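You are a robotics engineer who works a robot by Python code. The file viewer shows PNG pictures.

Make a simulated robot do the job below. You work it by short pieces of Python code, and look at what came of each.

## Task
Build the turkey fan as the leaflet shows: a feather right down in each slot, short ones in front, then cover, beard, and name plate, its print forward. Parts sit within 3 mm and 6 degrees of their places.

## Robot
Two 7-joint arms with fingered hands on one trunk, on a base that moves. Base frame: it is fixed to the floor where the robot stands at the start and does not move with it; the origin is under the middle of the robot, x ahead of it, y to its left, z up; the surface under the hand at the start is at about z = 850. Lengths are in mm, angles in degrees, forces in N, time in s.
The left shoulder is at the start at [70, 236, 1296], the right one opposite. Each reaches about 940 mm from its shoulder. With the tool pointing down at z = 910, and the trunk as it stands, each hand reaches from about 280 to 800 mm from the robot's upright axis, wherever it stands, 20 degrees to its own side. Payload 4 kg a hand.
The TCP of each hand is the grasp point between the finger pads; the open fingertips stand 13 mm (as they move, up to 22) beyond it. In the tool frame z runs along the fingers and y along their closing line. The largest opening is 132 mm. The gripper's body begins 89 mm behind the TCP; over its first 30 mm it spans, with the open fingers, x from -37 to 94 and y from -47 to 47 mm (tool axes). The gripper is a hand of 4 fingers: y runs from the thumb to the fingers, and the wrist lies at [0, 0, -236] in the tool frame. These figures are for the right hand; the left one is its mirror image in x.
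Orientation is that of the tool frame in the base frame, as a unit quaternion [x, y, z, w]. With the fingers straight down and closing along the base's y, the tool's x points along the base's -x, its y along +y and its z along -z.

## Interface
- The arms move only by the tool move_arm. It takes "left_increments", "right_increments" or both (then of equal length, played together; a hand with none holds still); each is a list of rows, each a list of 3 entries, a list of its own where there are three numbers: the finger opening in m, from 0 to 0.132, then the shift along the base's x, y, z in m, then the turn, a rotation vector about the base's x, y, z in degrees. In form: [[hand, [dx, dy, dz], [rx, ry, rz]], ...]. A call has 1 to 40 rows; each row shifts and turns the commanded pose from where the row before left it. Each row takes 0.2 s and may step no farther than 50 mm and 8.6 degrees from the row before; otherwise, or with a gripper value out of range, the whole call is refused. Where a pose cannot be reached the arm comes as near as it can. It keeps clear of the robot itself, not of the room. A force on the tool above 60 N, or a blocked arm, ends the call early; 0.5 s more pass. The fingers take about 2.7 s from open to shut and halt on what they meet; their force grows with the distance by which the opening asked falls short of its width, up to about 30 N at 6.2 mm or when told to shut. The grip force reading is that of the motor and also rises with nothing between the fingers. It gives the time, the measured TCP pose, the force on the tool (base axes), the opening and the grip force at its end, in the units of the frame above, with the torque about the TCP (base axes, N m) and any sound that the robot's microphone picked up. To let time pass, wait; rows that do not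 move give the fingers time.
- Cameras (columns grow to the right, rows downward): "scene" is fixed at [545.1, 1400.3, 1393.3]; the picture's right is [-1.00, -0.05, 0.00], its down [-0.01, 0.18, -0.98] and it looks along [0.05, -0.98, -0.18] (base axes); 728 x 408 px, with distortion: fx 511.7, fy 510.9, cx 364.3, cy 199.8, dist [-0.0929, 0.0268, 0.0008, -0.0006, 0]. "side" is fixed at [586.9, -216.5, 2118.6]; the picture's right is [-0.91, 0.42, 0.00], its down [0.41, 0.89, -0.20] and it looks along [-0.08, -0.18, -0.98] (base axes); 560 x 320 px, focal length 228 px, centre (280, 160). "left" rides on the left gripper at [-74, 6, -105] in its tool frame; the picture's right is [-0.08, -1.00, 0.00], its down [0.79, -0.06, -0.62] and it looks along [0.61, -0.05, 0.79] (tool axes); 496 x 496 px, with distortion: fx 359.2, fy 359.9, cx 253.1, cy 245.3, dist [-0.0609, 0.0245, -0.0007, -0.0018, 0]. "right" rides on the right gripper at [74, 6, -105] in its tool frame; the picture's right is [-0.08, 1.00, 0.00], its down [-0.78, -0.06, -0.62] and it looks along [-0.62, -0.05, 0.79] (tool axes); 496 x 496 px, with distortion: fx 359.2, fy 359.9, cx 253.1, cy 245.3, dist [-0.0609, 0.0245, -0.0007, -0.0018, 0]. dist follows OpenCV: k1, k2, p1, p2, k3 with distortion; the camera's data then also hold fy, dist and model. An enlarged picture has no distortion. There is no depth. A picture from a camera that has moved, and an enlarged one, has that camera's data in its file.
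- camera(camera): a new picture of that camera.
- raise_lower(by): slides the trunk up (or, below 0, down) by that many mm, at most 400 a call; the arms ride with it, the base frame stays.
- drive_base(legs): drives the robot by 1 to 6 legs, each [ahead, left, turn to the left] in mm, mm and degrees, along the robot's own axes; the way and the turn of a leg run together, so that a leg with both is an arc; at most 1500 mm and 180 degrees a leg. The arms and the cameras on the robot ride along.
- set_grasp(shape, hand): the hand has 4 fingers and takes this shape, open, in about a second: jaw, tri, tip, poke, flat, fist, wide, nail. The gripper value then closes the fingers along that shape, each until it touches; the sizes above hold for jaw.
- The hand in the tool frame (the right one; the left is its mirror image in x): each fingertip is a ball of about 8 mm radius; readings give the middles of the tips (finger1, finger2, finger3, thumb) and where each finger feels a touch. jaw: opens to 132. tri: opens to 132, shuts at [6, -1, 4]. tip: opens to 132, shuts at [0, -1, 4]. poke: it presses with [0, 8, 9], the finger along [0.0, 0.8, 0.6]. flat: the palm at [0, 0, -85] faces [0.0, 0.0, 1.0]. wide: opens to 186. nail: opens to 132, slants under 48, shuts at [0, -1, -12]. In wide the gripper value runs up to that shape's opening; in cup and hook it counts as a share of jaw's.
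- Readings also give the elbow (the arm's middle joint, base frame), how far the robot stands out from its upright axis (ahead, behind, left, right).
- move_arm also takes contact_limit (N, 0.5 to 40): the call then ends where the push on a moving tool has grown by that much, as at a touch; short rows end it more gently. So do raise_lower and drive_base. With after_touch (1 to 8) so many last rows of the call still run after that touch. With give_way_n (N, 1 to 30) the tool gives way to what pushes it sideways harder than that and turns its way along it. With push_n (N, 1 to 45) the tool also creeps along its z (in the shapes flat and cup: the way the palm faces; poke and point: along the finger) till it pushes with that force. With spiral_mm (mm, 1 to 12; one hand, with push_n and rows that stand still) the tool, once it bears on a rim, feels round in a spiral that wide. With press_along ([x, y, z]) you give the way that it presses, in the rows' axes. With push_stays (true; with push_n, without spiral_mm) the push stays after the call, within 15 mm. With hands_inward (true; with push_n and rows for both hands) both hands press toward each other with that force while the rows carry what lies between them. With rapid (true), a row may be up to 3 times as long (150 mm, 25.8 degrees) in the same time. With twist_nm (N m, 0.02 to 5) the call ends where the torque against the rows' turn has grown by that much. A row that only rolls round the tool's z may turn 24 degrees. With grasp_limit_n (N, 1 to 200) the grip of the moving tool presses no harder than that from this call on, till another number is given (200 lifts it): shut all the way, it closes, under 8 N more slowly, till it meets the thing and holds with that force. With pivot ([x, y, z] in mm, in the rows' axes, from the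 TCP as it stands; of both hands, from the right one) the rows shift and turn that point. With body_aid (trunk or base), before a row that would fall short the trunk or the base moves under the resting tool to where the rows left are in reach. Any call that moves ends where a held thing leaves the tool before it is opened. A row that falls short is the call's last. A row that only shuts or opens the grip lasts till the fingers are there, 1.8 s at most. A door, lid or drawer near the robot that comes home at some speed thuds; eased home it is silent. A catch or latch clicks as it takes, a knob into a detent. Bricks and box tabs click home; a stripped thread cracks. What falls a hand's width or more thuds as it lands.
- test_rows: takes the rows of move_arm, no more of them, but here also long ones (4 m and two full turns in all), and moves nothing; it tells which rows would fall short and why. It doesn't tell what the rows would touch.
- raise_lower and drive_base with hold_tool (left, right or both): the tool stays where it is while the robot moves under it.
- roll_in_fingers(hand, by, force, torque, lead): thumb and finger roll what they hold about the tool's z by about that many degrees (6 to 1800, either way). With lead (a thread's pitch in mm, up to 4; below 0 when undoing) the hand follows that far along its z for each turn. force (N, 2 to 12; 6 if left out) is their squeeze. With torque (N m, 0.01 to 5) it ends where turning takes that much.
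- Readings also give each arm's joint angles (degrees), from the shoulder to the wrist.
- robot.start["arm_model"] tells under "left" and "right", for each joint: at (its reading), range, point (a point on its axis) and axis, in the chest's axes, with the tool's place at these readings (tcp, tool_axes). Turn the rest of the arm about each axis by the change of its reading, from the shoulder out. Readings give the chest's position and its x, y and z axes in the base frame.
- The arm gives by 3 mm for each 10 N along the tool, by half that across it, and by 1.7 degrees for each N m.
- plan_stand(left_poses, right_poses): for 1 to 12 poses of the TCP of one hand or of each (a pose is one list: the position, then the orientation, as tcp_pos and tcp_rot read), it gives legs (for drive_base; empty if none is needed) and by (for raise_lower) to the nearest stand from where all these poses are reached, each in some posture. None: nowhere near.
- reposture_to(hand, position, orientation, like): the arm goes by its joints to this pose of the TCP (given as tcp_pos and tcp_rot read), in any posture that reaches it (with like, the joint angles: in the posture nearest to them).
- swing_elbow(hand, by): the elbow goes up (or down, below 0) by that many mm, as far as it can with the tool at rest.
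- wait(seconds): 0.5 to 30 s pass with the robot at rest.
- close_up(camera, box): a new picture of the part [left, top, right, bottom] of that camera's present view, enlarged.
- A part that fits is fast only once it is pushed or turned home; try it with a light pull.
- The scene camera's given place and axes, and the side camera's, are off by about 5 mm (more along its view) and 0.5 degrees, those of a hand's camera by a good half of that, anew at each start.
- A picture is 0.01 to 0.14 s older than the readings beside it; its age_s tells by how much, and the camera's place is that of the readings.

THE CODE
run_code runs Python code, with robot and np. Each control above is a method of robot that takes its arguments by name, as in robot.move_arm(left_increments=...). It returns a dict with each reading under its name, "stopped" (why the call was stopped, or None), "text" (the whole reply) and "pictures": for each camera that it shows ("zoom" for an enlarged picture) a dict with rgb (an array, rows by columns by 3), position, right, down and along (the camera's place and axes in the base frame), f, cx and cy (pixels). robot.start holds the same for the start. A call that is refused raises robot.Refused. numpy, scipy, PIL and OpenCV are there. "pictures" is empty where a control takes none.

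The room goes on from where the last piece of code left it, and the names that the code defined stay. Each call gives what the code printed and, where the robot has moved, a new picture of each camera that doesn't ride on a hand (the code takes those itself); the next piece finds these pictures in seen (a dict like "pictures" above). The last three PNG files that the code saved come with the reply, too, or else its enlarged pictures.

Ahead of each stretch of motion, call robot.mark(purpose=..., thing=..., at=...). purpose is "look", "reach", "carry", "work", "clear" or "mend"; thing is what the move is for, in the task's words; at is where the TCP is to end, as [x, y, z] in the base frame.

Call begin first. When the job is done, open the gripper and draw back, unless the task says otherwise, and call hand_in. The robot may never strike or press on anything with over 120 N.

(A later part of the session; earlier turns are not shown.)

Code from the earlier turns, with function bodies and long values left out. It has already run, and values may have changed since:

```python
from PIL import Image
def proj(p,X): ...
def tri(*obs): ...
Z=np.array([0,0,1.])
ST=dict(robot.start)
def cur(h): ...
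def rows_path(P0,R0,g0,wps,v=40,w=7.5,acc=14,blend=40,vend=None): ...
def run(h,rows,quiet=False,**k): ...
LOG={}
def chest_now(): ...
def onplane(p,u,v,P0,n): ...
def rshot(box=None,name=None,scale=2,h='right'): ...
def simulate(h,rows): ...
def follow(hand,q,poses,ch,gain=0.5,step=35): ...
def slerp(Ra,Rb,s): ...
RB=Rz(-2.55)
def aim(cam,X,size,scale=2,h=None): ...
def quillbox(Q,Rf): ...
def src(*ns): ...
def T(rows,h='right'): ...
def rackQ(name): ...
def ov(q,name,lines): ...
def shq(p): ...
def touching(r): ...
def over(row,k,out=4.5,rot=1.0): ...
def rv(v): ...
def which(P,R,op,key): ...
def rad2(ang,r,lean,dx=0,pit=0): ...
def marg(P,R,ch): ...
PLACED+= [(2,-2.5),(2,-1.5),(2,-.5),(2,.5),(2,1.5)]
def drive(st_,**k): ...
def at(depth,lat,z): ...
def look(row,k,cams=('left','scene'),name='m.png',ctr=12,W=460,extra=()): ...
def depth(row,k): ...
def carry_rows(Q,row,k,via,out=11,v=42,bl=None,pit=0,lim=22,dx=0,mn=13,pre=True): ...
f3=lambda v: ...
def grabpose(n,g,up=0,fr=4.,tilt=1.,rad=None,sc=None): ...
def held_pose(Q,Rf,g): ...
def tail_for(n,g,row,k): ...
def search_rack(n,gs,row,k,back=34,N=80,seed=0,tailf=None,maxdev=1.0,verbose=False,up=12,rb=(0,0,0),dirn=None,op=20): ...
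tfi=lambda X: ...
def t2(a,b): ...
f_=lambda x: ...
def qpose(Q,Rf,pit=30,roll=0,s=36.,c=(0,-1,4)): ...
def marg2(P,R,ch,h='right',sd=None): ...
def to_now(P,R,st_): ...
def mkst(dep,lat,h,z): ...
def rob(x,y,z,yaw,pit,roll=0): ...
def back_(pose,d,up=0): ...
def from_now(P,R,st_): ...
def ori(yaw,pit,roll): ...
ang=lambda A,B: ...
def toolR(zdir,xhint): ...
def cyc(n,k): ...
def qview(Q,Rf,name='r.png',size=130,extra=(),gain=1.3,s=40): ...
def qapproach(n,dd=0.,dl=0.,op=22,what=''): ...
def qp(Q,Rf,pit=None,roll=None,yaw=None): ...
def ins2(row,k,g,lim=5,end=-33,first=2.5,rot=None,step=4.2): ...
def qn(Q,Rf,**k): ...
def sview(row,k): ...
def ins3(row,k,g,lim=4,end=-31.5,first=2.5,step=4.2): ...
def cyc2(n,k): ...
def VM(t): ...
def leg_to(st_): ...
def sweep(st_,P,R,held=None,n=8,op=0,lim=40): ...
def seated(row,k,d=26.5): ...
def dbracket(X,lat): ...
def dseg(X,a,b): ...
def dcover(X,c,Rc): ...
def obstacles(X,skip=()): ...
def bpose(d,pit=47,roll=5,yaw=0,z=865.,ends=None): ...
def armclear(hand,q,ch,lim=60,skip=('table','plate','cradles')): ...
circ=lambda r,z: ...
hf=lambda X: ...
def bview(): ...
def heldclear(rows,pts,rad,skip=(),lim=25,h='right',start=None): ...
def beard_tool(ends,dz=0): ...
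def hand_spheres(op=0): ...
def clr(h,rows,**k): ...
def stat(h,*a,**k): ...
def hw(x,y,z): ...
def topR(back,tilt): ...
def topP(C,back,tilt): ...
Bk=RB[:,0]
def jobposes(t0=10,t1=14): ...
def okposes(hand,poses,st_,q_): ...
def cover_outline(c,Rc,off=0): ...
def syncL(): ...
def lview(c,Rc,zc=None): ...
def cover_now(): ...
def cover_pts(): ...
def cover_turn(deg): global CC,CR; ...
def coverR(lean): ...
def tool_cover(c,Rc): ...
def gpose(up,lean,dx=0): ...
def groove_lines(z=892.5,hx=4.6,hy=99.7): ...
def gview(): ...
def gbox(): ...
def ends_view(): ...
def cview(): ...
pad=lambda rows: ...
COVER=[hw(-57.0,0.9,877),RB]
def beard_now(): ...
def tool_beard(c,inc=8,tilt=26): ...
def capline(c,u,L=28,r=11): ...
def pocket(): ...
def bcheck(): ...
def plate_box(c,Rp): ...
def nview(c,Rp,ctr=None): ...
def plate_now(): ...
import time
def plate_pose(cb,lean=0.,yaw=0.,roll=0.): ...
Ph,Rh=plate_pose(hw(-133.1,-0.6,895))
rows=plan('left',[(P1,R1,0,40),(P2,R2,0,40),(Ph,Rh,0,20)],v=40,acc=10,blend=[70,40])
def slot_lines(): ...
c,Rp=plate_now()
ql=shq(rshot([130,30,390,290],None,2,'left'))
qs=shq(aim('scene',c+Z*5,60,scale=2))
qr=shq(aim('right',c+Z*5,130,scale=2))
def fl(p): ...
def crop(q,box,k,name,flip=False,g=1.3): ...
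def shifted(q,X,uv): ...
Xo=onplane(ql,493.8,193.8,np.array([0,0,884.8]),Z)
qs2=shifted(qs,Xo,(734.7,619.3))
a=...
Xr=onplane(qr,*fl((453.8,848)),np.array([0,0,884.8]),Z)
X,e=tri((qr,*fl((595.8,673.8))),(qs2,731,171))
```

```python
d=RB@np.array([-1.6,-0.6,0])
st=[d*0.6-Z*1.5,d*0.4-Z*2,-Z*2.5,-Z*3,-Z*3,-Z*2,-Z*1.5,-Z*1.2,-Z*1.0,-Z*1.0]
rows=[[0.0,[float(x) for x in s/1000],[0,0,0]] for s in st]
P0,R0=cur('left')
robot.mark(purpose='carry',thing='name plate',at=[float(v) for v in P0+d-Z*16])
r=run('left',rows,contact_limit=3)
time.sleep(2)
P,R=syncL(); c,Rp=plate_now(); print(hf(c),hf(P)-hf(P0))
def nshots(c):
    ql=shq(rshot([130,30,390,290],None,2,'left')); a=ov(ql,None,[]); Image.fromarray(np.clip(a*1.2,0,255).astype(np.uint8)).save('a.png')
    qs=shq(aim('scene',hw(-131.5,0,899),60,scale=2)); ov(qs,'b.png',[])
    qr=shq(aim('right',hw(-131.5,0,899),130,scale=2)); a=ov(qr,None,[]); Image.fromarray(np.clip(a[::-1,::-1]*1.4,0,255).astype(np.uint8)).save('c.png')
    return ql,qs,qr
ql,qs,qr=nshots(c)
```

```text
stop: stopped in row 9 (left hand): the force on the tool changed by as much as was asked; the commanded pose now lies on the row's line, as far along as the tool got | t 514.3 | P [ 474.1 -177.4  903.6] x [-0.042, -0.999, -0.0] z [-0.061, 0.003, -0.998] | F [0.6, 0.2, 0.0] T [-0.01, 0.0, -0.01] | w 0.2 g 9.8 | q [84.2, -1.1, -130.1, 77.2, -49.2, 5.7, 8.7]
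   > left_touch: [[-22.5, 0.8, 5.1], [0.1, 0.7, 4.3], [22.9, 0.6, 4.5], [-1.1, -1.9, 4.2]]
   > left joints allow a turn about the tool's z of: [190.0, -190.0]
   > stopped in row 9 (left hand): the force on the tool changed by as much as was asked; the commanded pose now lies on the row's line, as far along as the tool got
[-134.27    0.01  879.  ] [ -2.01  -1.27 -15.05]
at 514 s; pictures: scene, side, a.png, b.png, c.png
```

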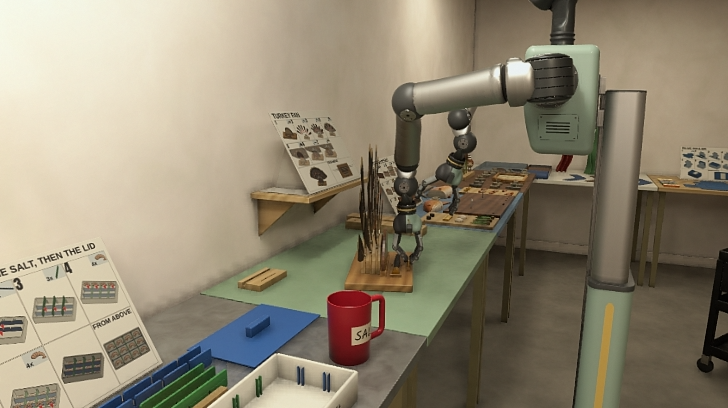

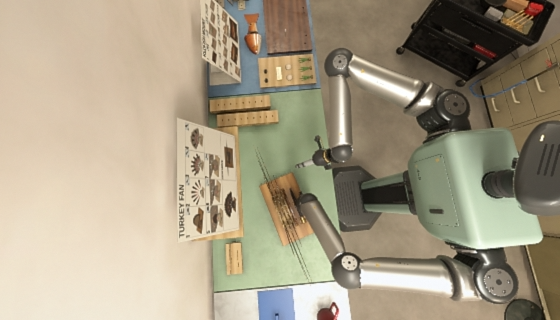

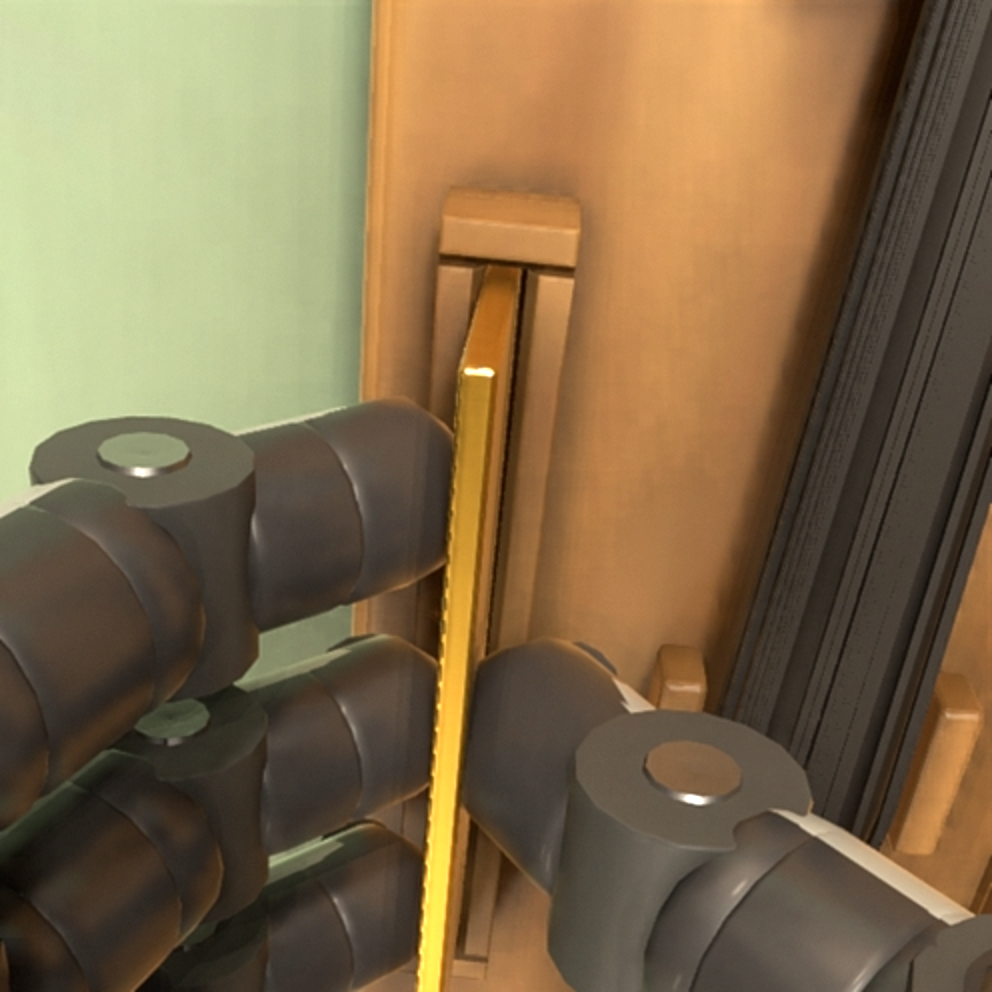

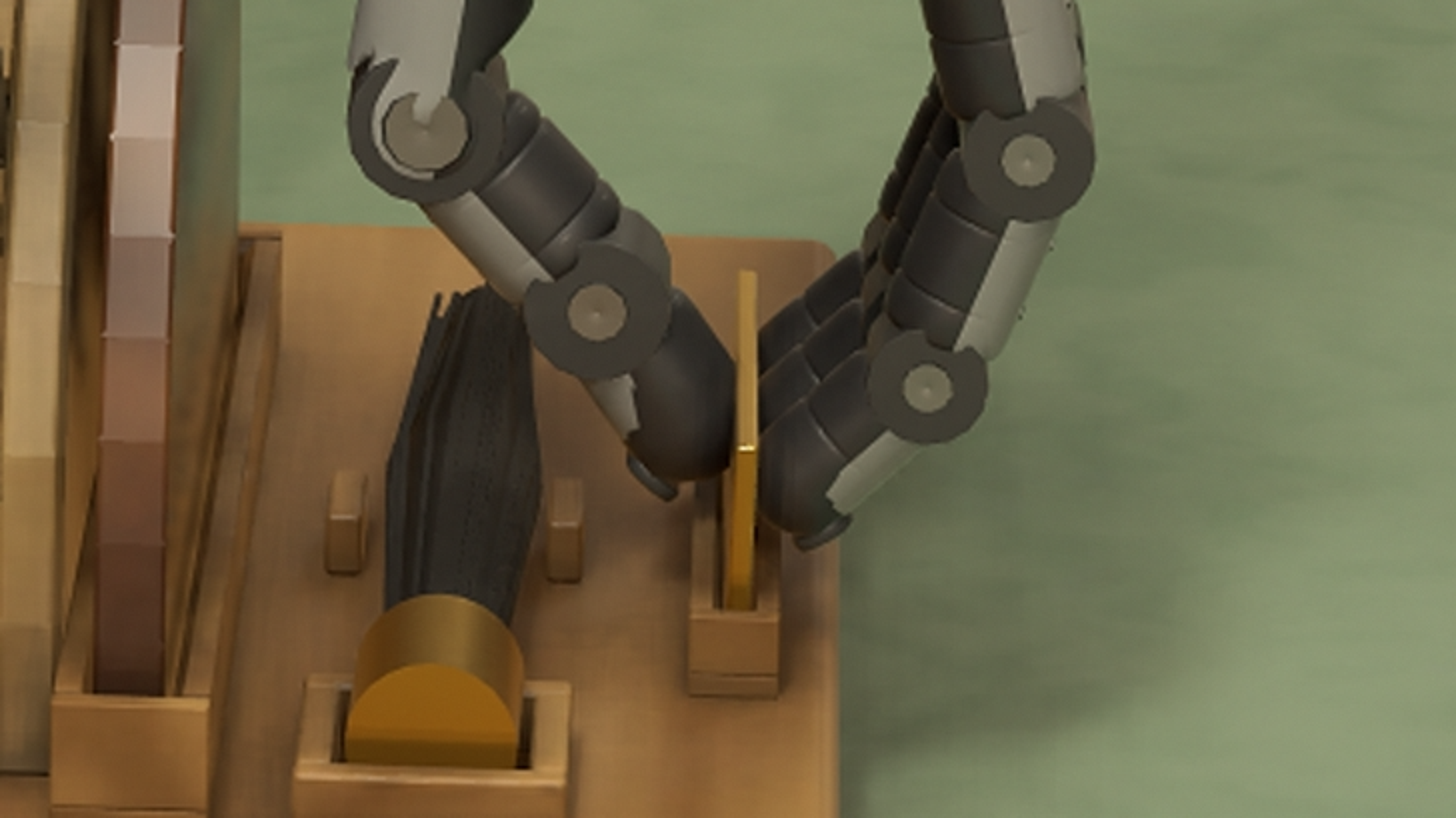

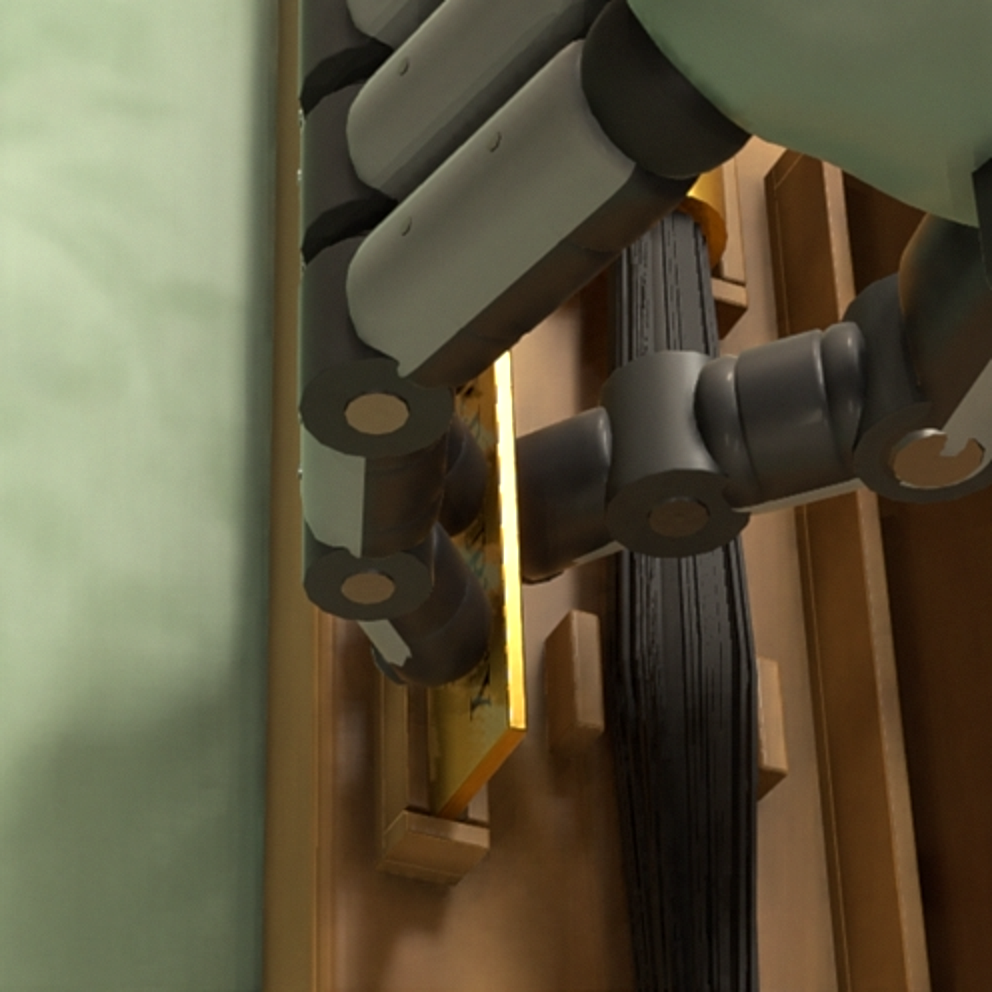

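```python
P,R=cur('left')
for op in(3,8,11,14): print(op,stat('left',P,R,op,lim=25))
Pe,Re=topP(hw(-250,150,1075),Bk,12)
r1=[[0.011,[0,0,0],[0,0,0]]]
r2=rows_path(P,R,11,[(P+Z*28,R,11,14),(P+Z*75-Bk*25,slerp(R,Re,0.3),22,35),(Pe,Re,110,35)],v=35,acc=10,blend=[10,30])
rows=r1+r2
print(T(rows,'left')); print(clr('left',rows,lim=40)); print([round(x[0]*1000) for x in rows],Pe)
o=follow('left',ST['left_joint angles'],simulate('left',rows),chest_now()); print([armclear('left',x[0],chest_now()) for x in o], np.round(o[-1][0]))
```

```text
3 {'plate': 18.4, 'cradles': 0.4, 'cover': 22.2, 'beard': 12.4}
8 {'plate': 18.2, 'cradles': 0.2, 'cover': 21.2, 'beard': 10.1}
11 {'plate': 18.1, 'cradles': 0.1, 'cover': 20.6, 'beard': 8.8}
14 {'plate': 18.0, 'cradles': 0.0, 'cover': 20.0, 'beard': 7.5}
13 rows: every row is in reach
{('hand', 'plate'): (18.1, 1), ('hand', 'cradles'): (0.1, 1), ('hand', 'hub'): (35.4, 2), ('hand', 'cover'): (20.6, 1), ('hand', 'beard'): (8.8, 1)}
[11, 11, 11, 13, 20, 32, 46, 61, 75, 89, 100, 107, 110] [ 363.03  -22.54 1079.19]
[{(2, -0.5): 58, (2, 0.5): 57, (3, 0.5): 47, (3, -0.5): 46}, {(2, -0.5): 58, (2, 0.5): 56, (3, 0.5): 49, (3, -0.5): 48}, {(2, -0.5): 59, (2, 0.5): 55, (3, 0.5): 53, (3, -0.5): 53}, {}, {}, {}, {}, {}, {}, {}, {}, {}, {}] [ 110.    7. -125.  141.  -64.  -18.   54.]
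at 514 s; pictures: scene, side
```

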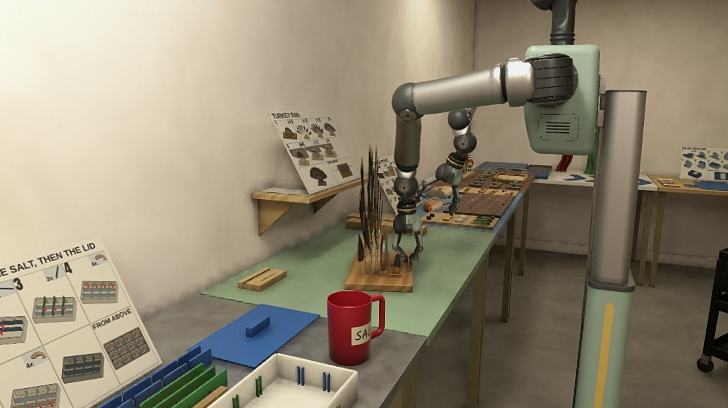

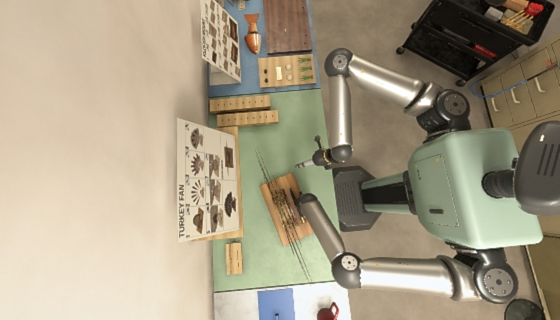

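```python
Pe,Re=topP(hw(-235,160,1060),Bk,10)
r2=rows_path(P,R,11,[(P+Z*28,R,11,14),(P+Z*75-Bk*25,slerp(R,Re,0.3),22,35),(Pe,Re,110,35)],v=35,acc=10,blend=[10,30])
print(T(r1+r2,'left'),clr('left',r1+r2,lim=40))
robot.mark(purpose='clear',thing='name plate',at=[float(v) for v in Pe])
r=run('left',r1)
print(ST.get('left_touch'),r['left_grip_width'])
r=run('left',r2)
time.sleep(2)
qs=shq(aim('scene',hw(-100,0,899),70,scale=2)); ov(qs,'b.png',[])
qr=shq(aim('right',hw(-100,0,899),220,scale=2)); a=ov(qr,None,[]); Image.fromarray(np.clip(a[::-1,::-1]*1.3,0,255).astype(np.uint8)).save('c.png')
ql=shq(aim('left',hw(-100,0,899),260,scale=2)); a=ov(ql,None,[]); Image.fromarray(np.clip(a*1.2,0,255).astype(np.uint8)).save('a.png')
```

```text
13 rows: every row is in reach {('hand', 'plate'): (18.1, 1), ('hand', 'cradles'): (0.1, 1), ('hand', 'hub'): (35.4, 3), ('hand', 'cover'): (20.6, 1), ('hand', 'beard'): (8.8, 1)}
stop: None | t 516.2 | P [ 474.5 -177.1  903.6] x [-0.042, -0.999, -0.0] z [-0.061, 0.003, -0.998] | F [-0.3, 0.4, 0.7] T [-0.04, 0.01, 0.02] | w 9.9 g 0.1 | q [84.2, -1.0, -130.1, 77.2, -49.2, 5.7, 8.7]
   > left_mean force: [0.0, 0.29, 0.14]
   > right_mean force: [0.06, -0.03, -0.05]
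   > left joints allow a turn about the tool's z of: [190.0, -190.0]
[[-22.5, 0.8, 5.1], [0.1, 0.7, 4.3], [22.9, 0.6, 4.5], [-1.1, -1.9, 4.2]] 9.9
stop: None | t 519.2 | P [ 381.   -13.4 1063.1] x [-0.042, -0.999, 0.006] z [0.17, -0.013, -0.985] | F [0.3, -1.5, 0.0] T [-0.03, -0.02, 0.02] | w 67.8 g 0.0 | q [105.5, 15.8, -126.2, 138.8, -63.9, -20.0, 43.9]
   > left joints allow a turn about the tool's z of: [220.0, -130.0]
at 520 s; pictures: scene, side, b.png, c.png, a.png
```

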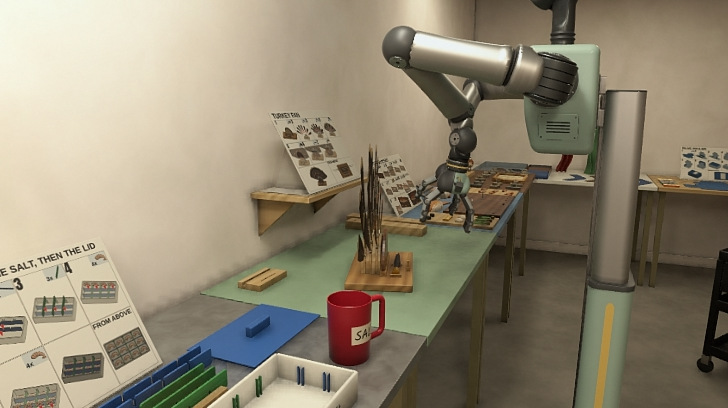

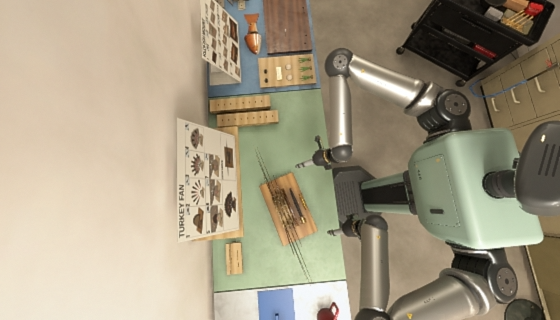

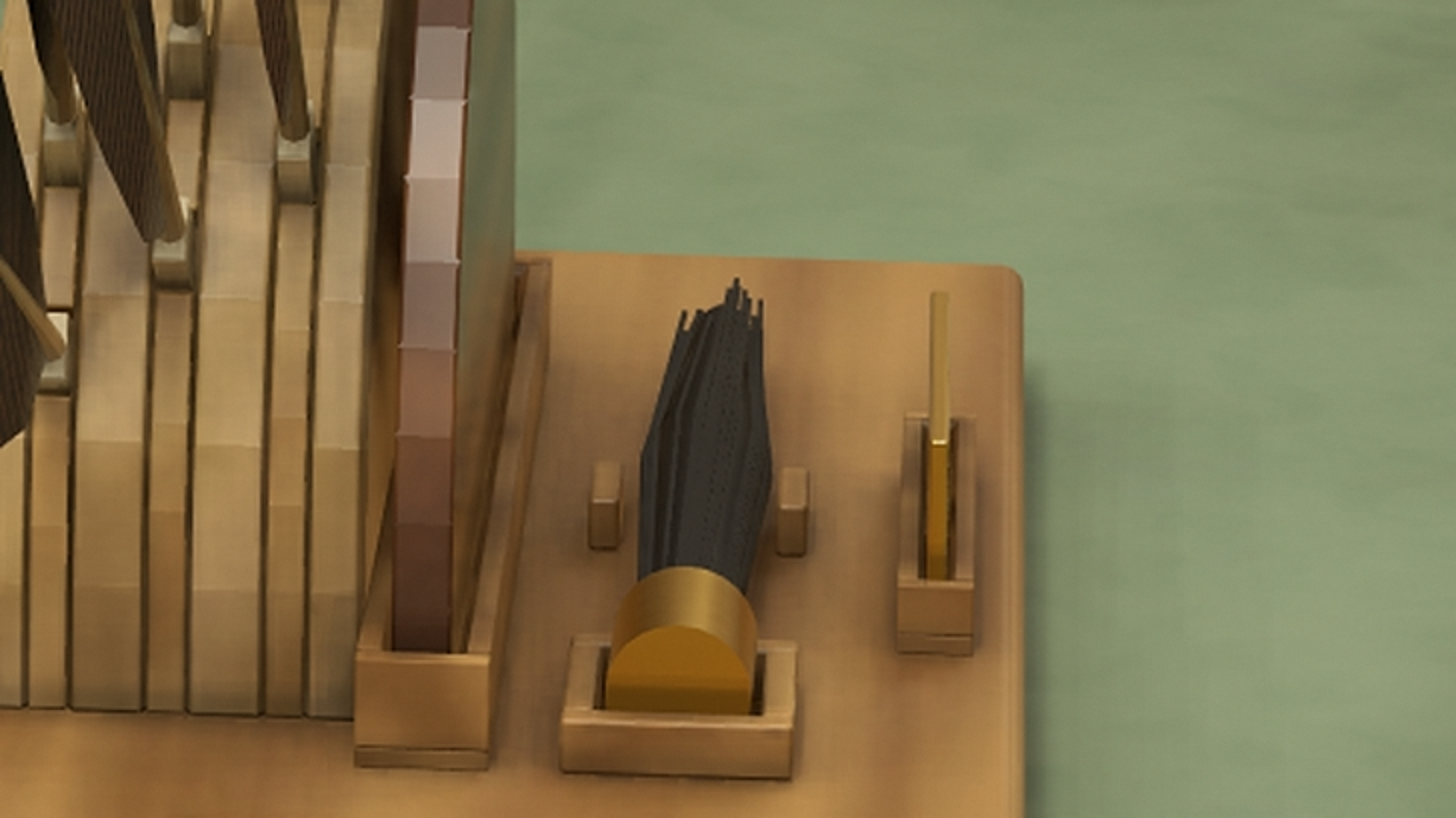

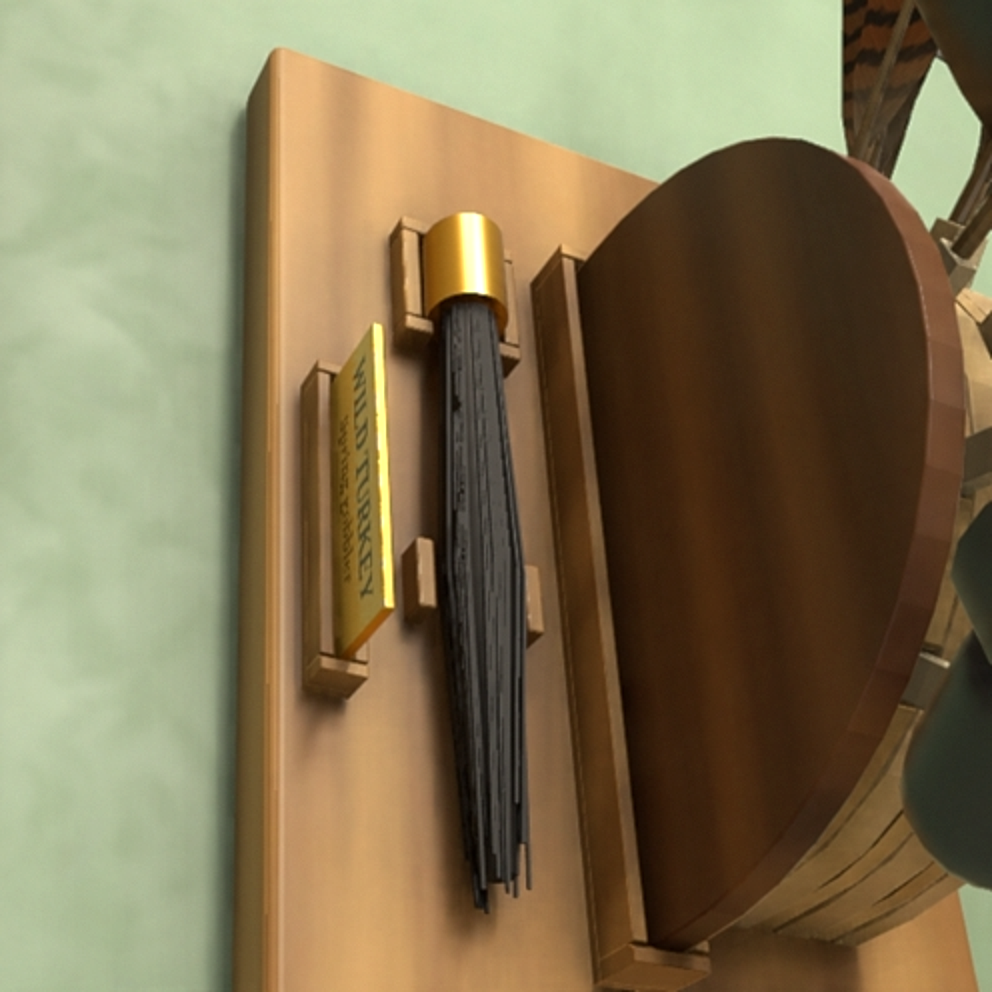

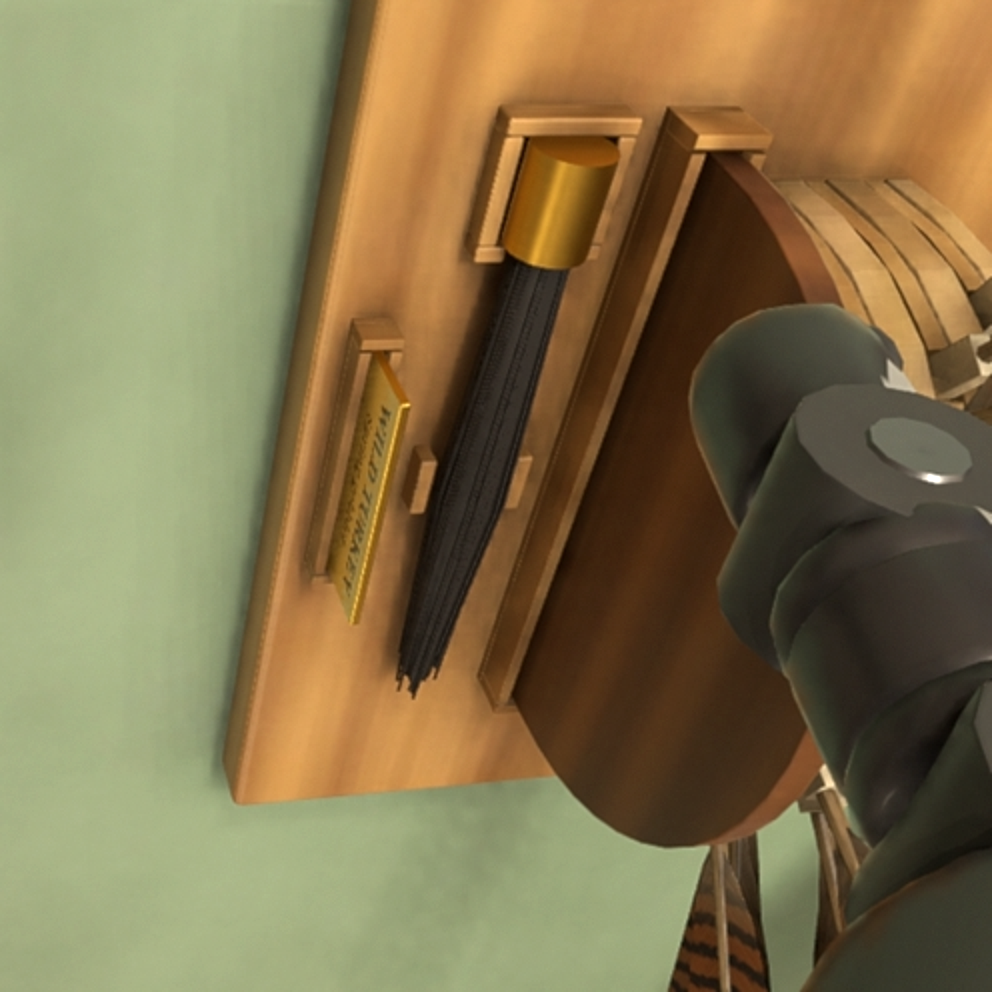

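```python
z=robot.close_up(camera='side',box=[168,112,252,248])['pictures']['zoom']['rgb']; im=Image.fromarray(np.rot90(z,-1).copy()); print(im.size); im.resize((im.size[0]*3,im.size[1]*3),Image.LANCZOS).save('a.png')
z=robot.close_up(camera='scene',box=[268,105,368,198])['pictures']['zoom']['rgb']; im=Image.fromarray(z); print(im.size); im.resize((im.size[0]*2,im.size[1]*2),Image.LANCZOS).save('b.png')
z=robot.close_up(camera='scene',box=[330,135,430,300])['pictures']['zoom']['rgb']; im=Image.fromarray(z); print(im.size); im.resize((im.size[0]*3,im.size[1]*3),Image.LANCZOS).save('c.png')
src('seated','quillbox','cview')
print(PLACED)
```

```text
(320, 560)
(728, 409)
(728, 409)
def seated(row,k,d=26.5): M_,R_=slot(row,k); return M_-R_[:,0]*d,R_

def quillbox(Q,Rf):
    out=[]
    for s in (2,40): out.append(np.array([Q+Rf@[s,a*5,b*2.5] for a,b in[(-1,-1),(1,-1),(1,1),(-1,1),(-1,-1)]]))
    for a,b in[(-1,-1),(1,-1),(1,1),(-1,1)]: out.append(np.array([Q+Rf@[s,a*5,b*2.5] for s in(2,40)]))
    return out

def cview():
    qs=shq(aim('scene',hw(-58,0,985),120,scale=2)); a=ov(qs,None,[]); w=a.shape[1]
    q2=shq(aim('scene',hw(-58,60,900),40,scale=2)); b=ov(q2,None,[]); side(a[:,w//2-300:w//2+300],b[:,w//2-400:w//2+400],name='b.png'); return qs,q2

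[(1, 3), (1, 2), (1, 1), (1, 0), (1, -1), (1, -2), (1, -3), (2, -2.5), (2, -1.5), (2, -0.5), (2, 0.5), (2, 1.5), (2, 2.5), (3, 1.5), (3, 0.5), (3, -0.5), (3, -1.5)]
at 520 s; pictures: a.png, b.png
```

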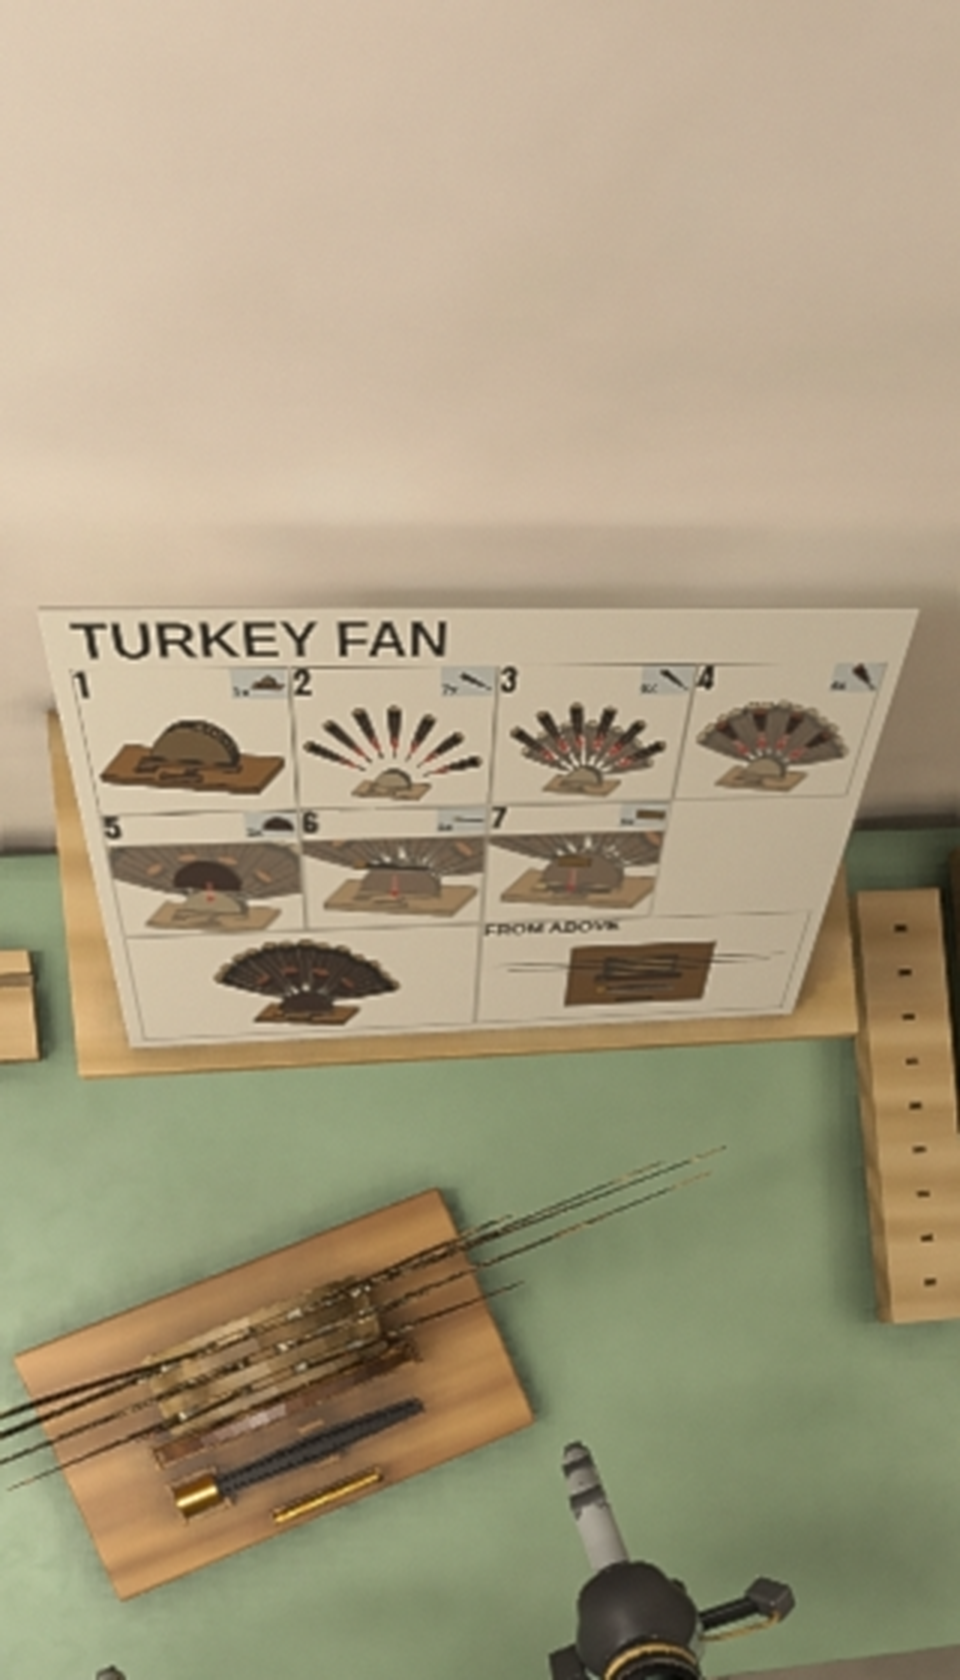

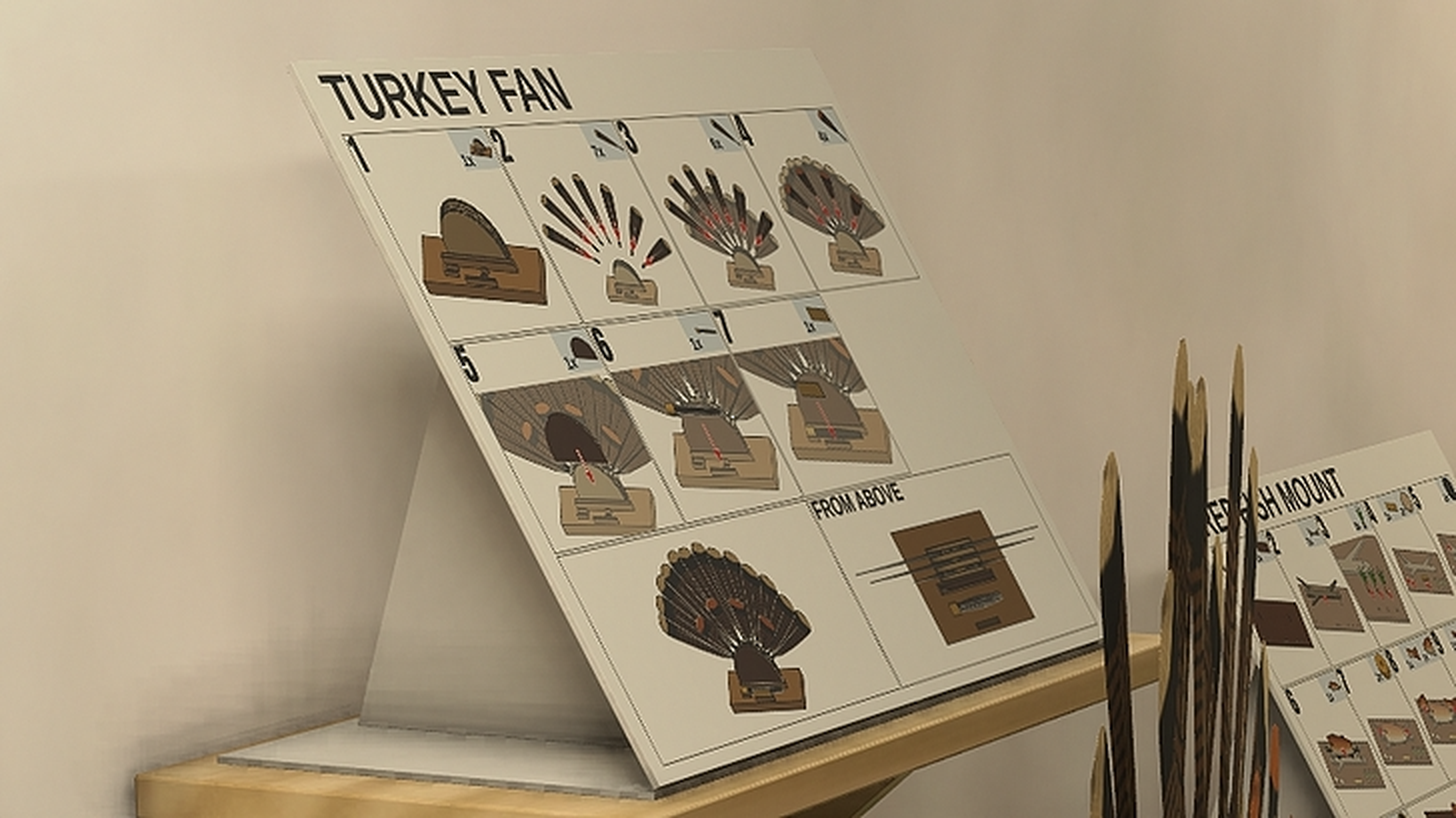

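```python
L=[]
for rk in PLACED: L+=quillbox(*seated(*rk))[1:2]
qs=shq(aim('scene',hw(-30,0,975),110,scale=2)); ov(qs,'a.png',L)
qd=shq(aim('side',hw(-30,0,975),70,scale=2)); ov(qd,'b.png',[])
qs3=shq(aim('scene',hw(-30,0,1080),300,scale=2)); ov(qs3,'c.png',[])
print(robot.wait.__doc__ if False else '')
```

```text
at 520 s; pictures: a.png, b.png, c.png
```

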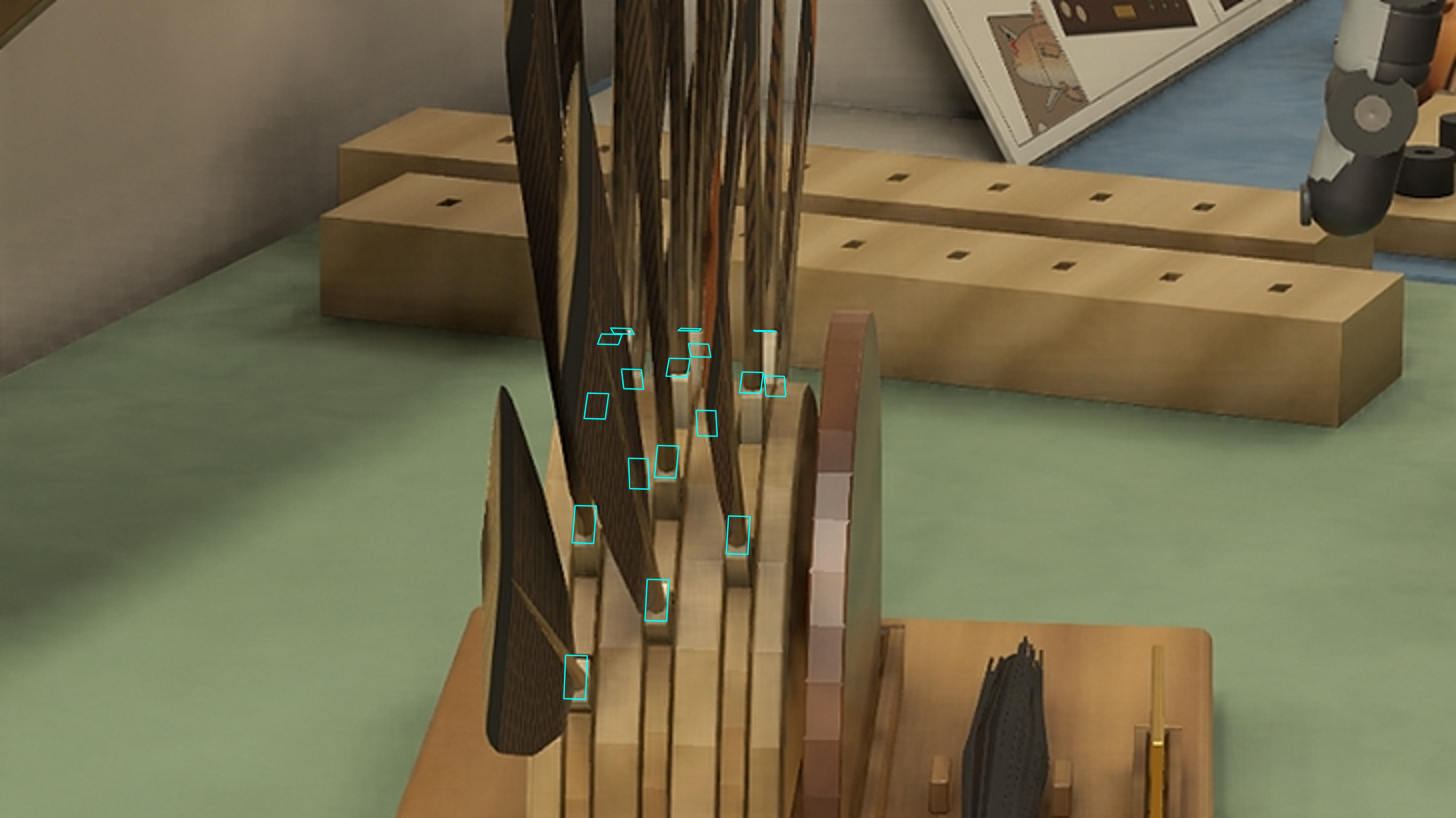

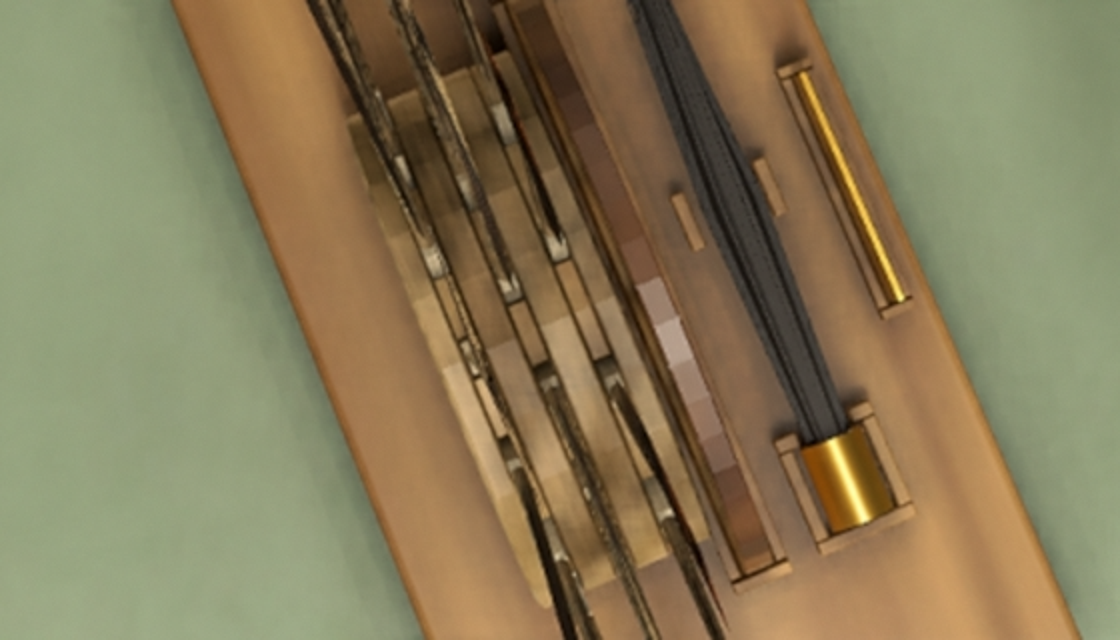

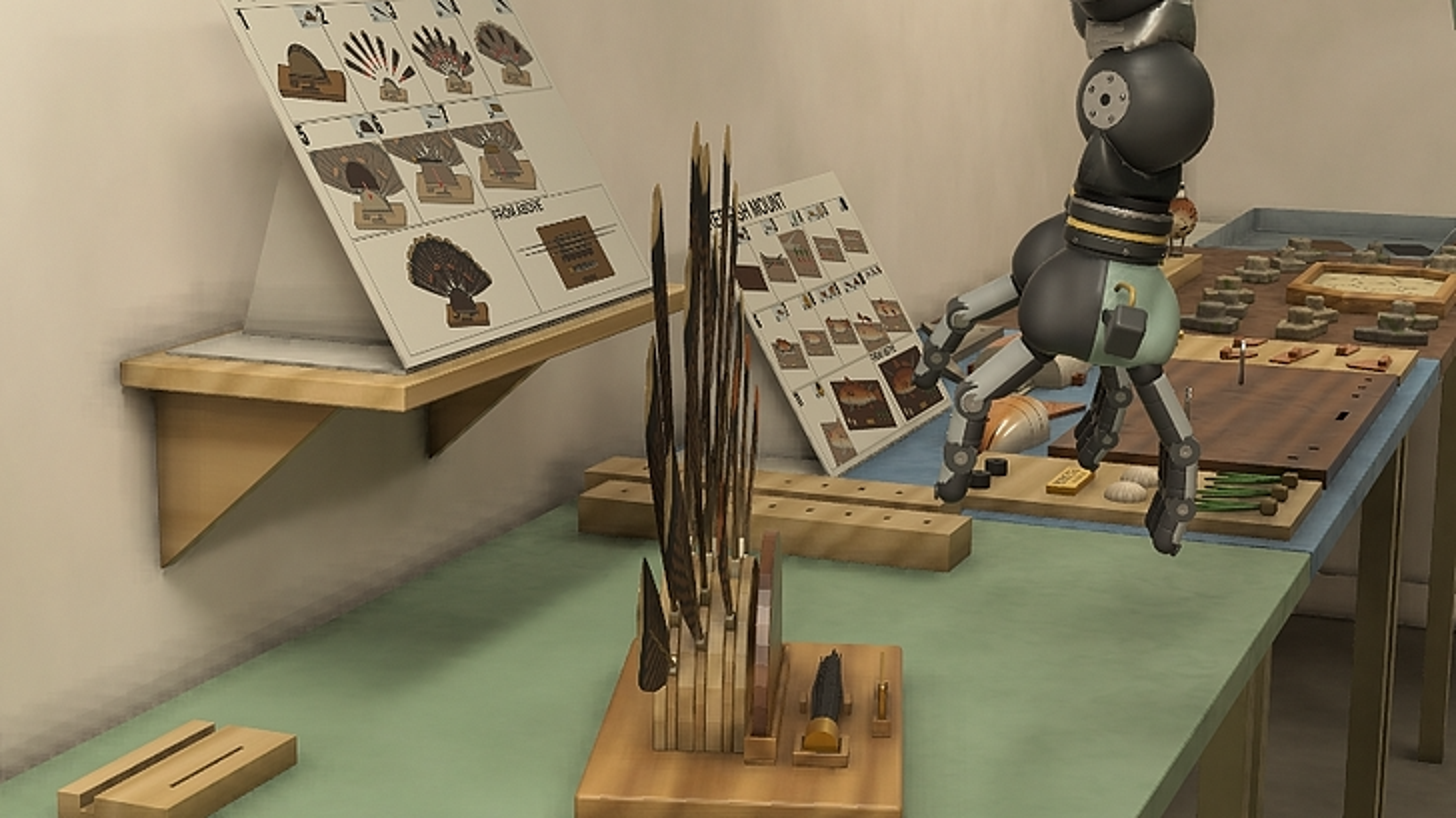

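```python
print(COVER)
q=shq(aim('scene',hw(-60,0,935),110,scale=2))
arc=lambda x:np.array([hw(x,98*np.cos(t),877+120*np.sin(t)) for t in np.linspace(0,np.pi,40)])
L=[np.array([hw(-56.5,0,877),hw(-56.5,0,997)]),np.array([hw(-56.5,105,877),hw(-56.5,-105,877)]),np.array([hw(-133.1,39,877.1),hw(-133.1,39,906.6),hw(-133.1,-41,906.6)])]
ov(q,'a.png',L)
print(proj(q,np.array([hw(-56.5,0,997),hw(-56.5,105,890)])), 'px/mm',q['f']/np.linalg.norm(hw(-56,0,950)-q['position']))
print(ST['left_grip_width'],ST['right_grip_width'])
```

```text
[array([ 551.11, -180.16,  877.  ]), array([[ 1.  ,  0.04,  0.  ],
       [-0.04,  1.  , -0.  ],
       [-0.  ,  0.  ,  1.  ]])]
[[724.24 157.94]
 [695.51 720.36]] px/mm 4.086569513971512
67.8 110.8
at 520 s; pictures: a.png
```

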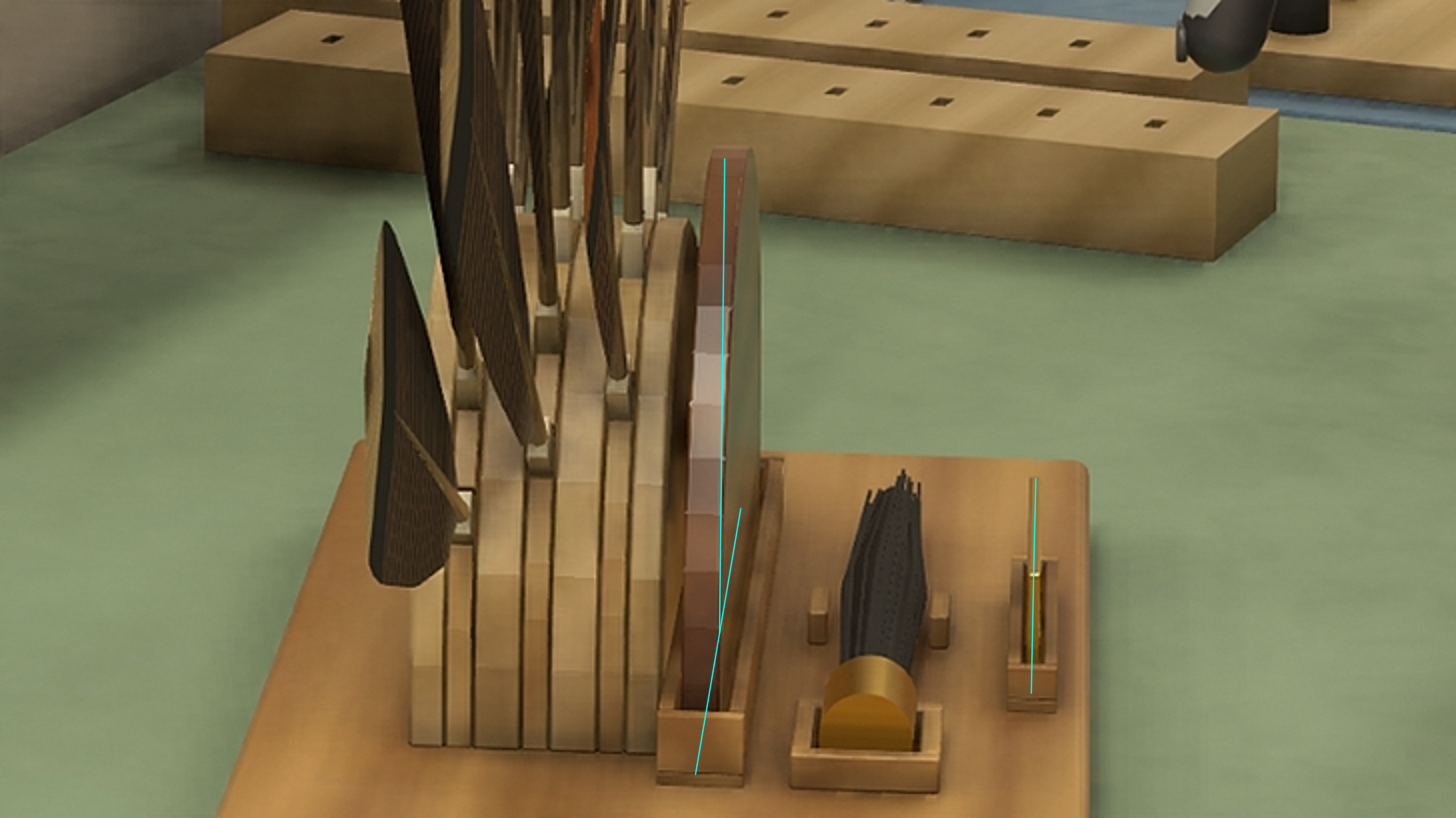

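Request:
hand_in()

```text
Handed in.
```

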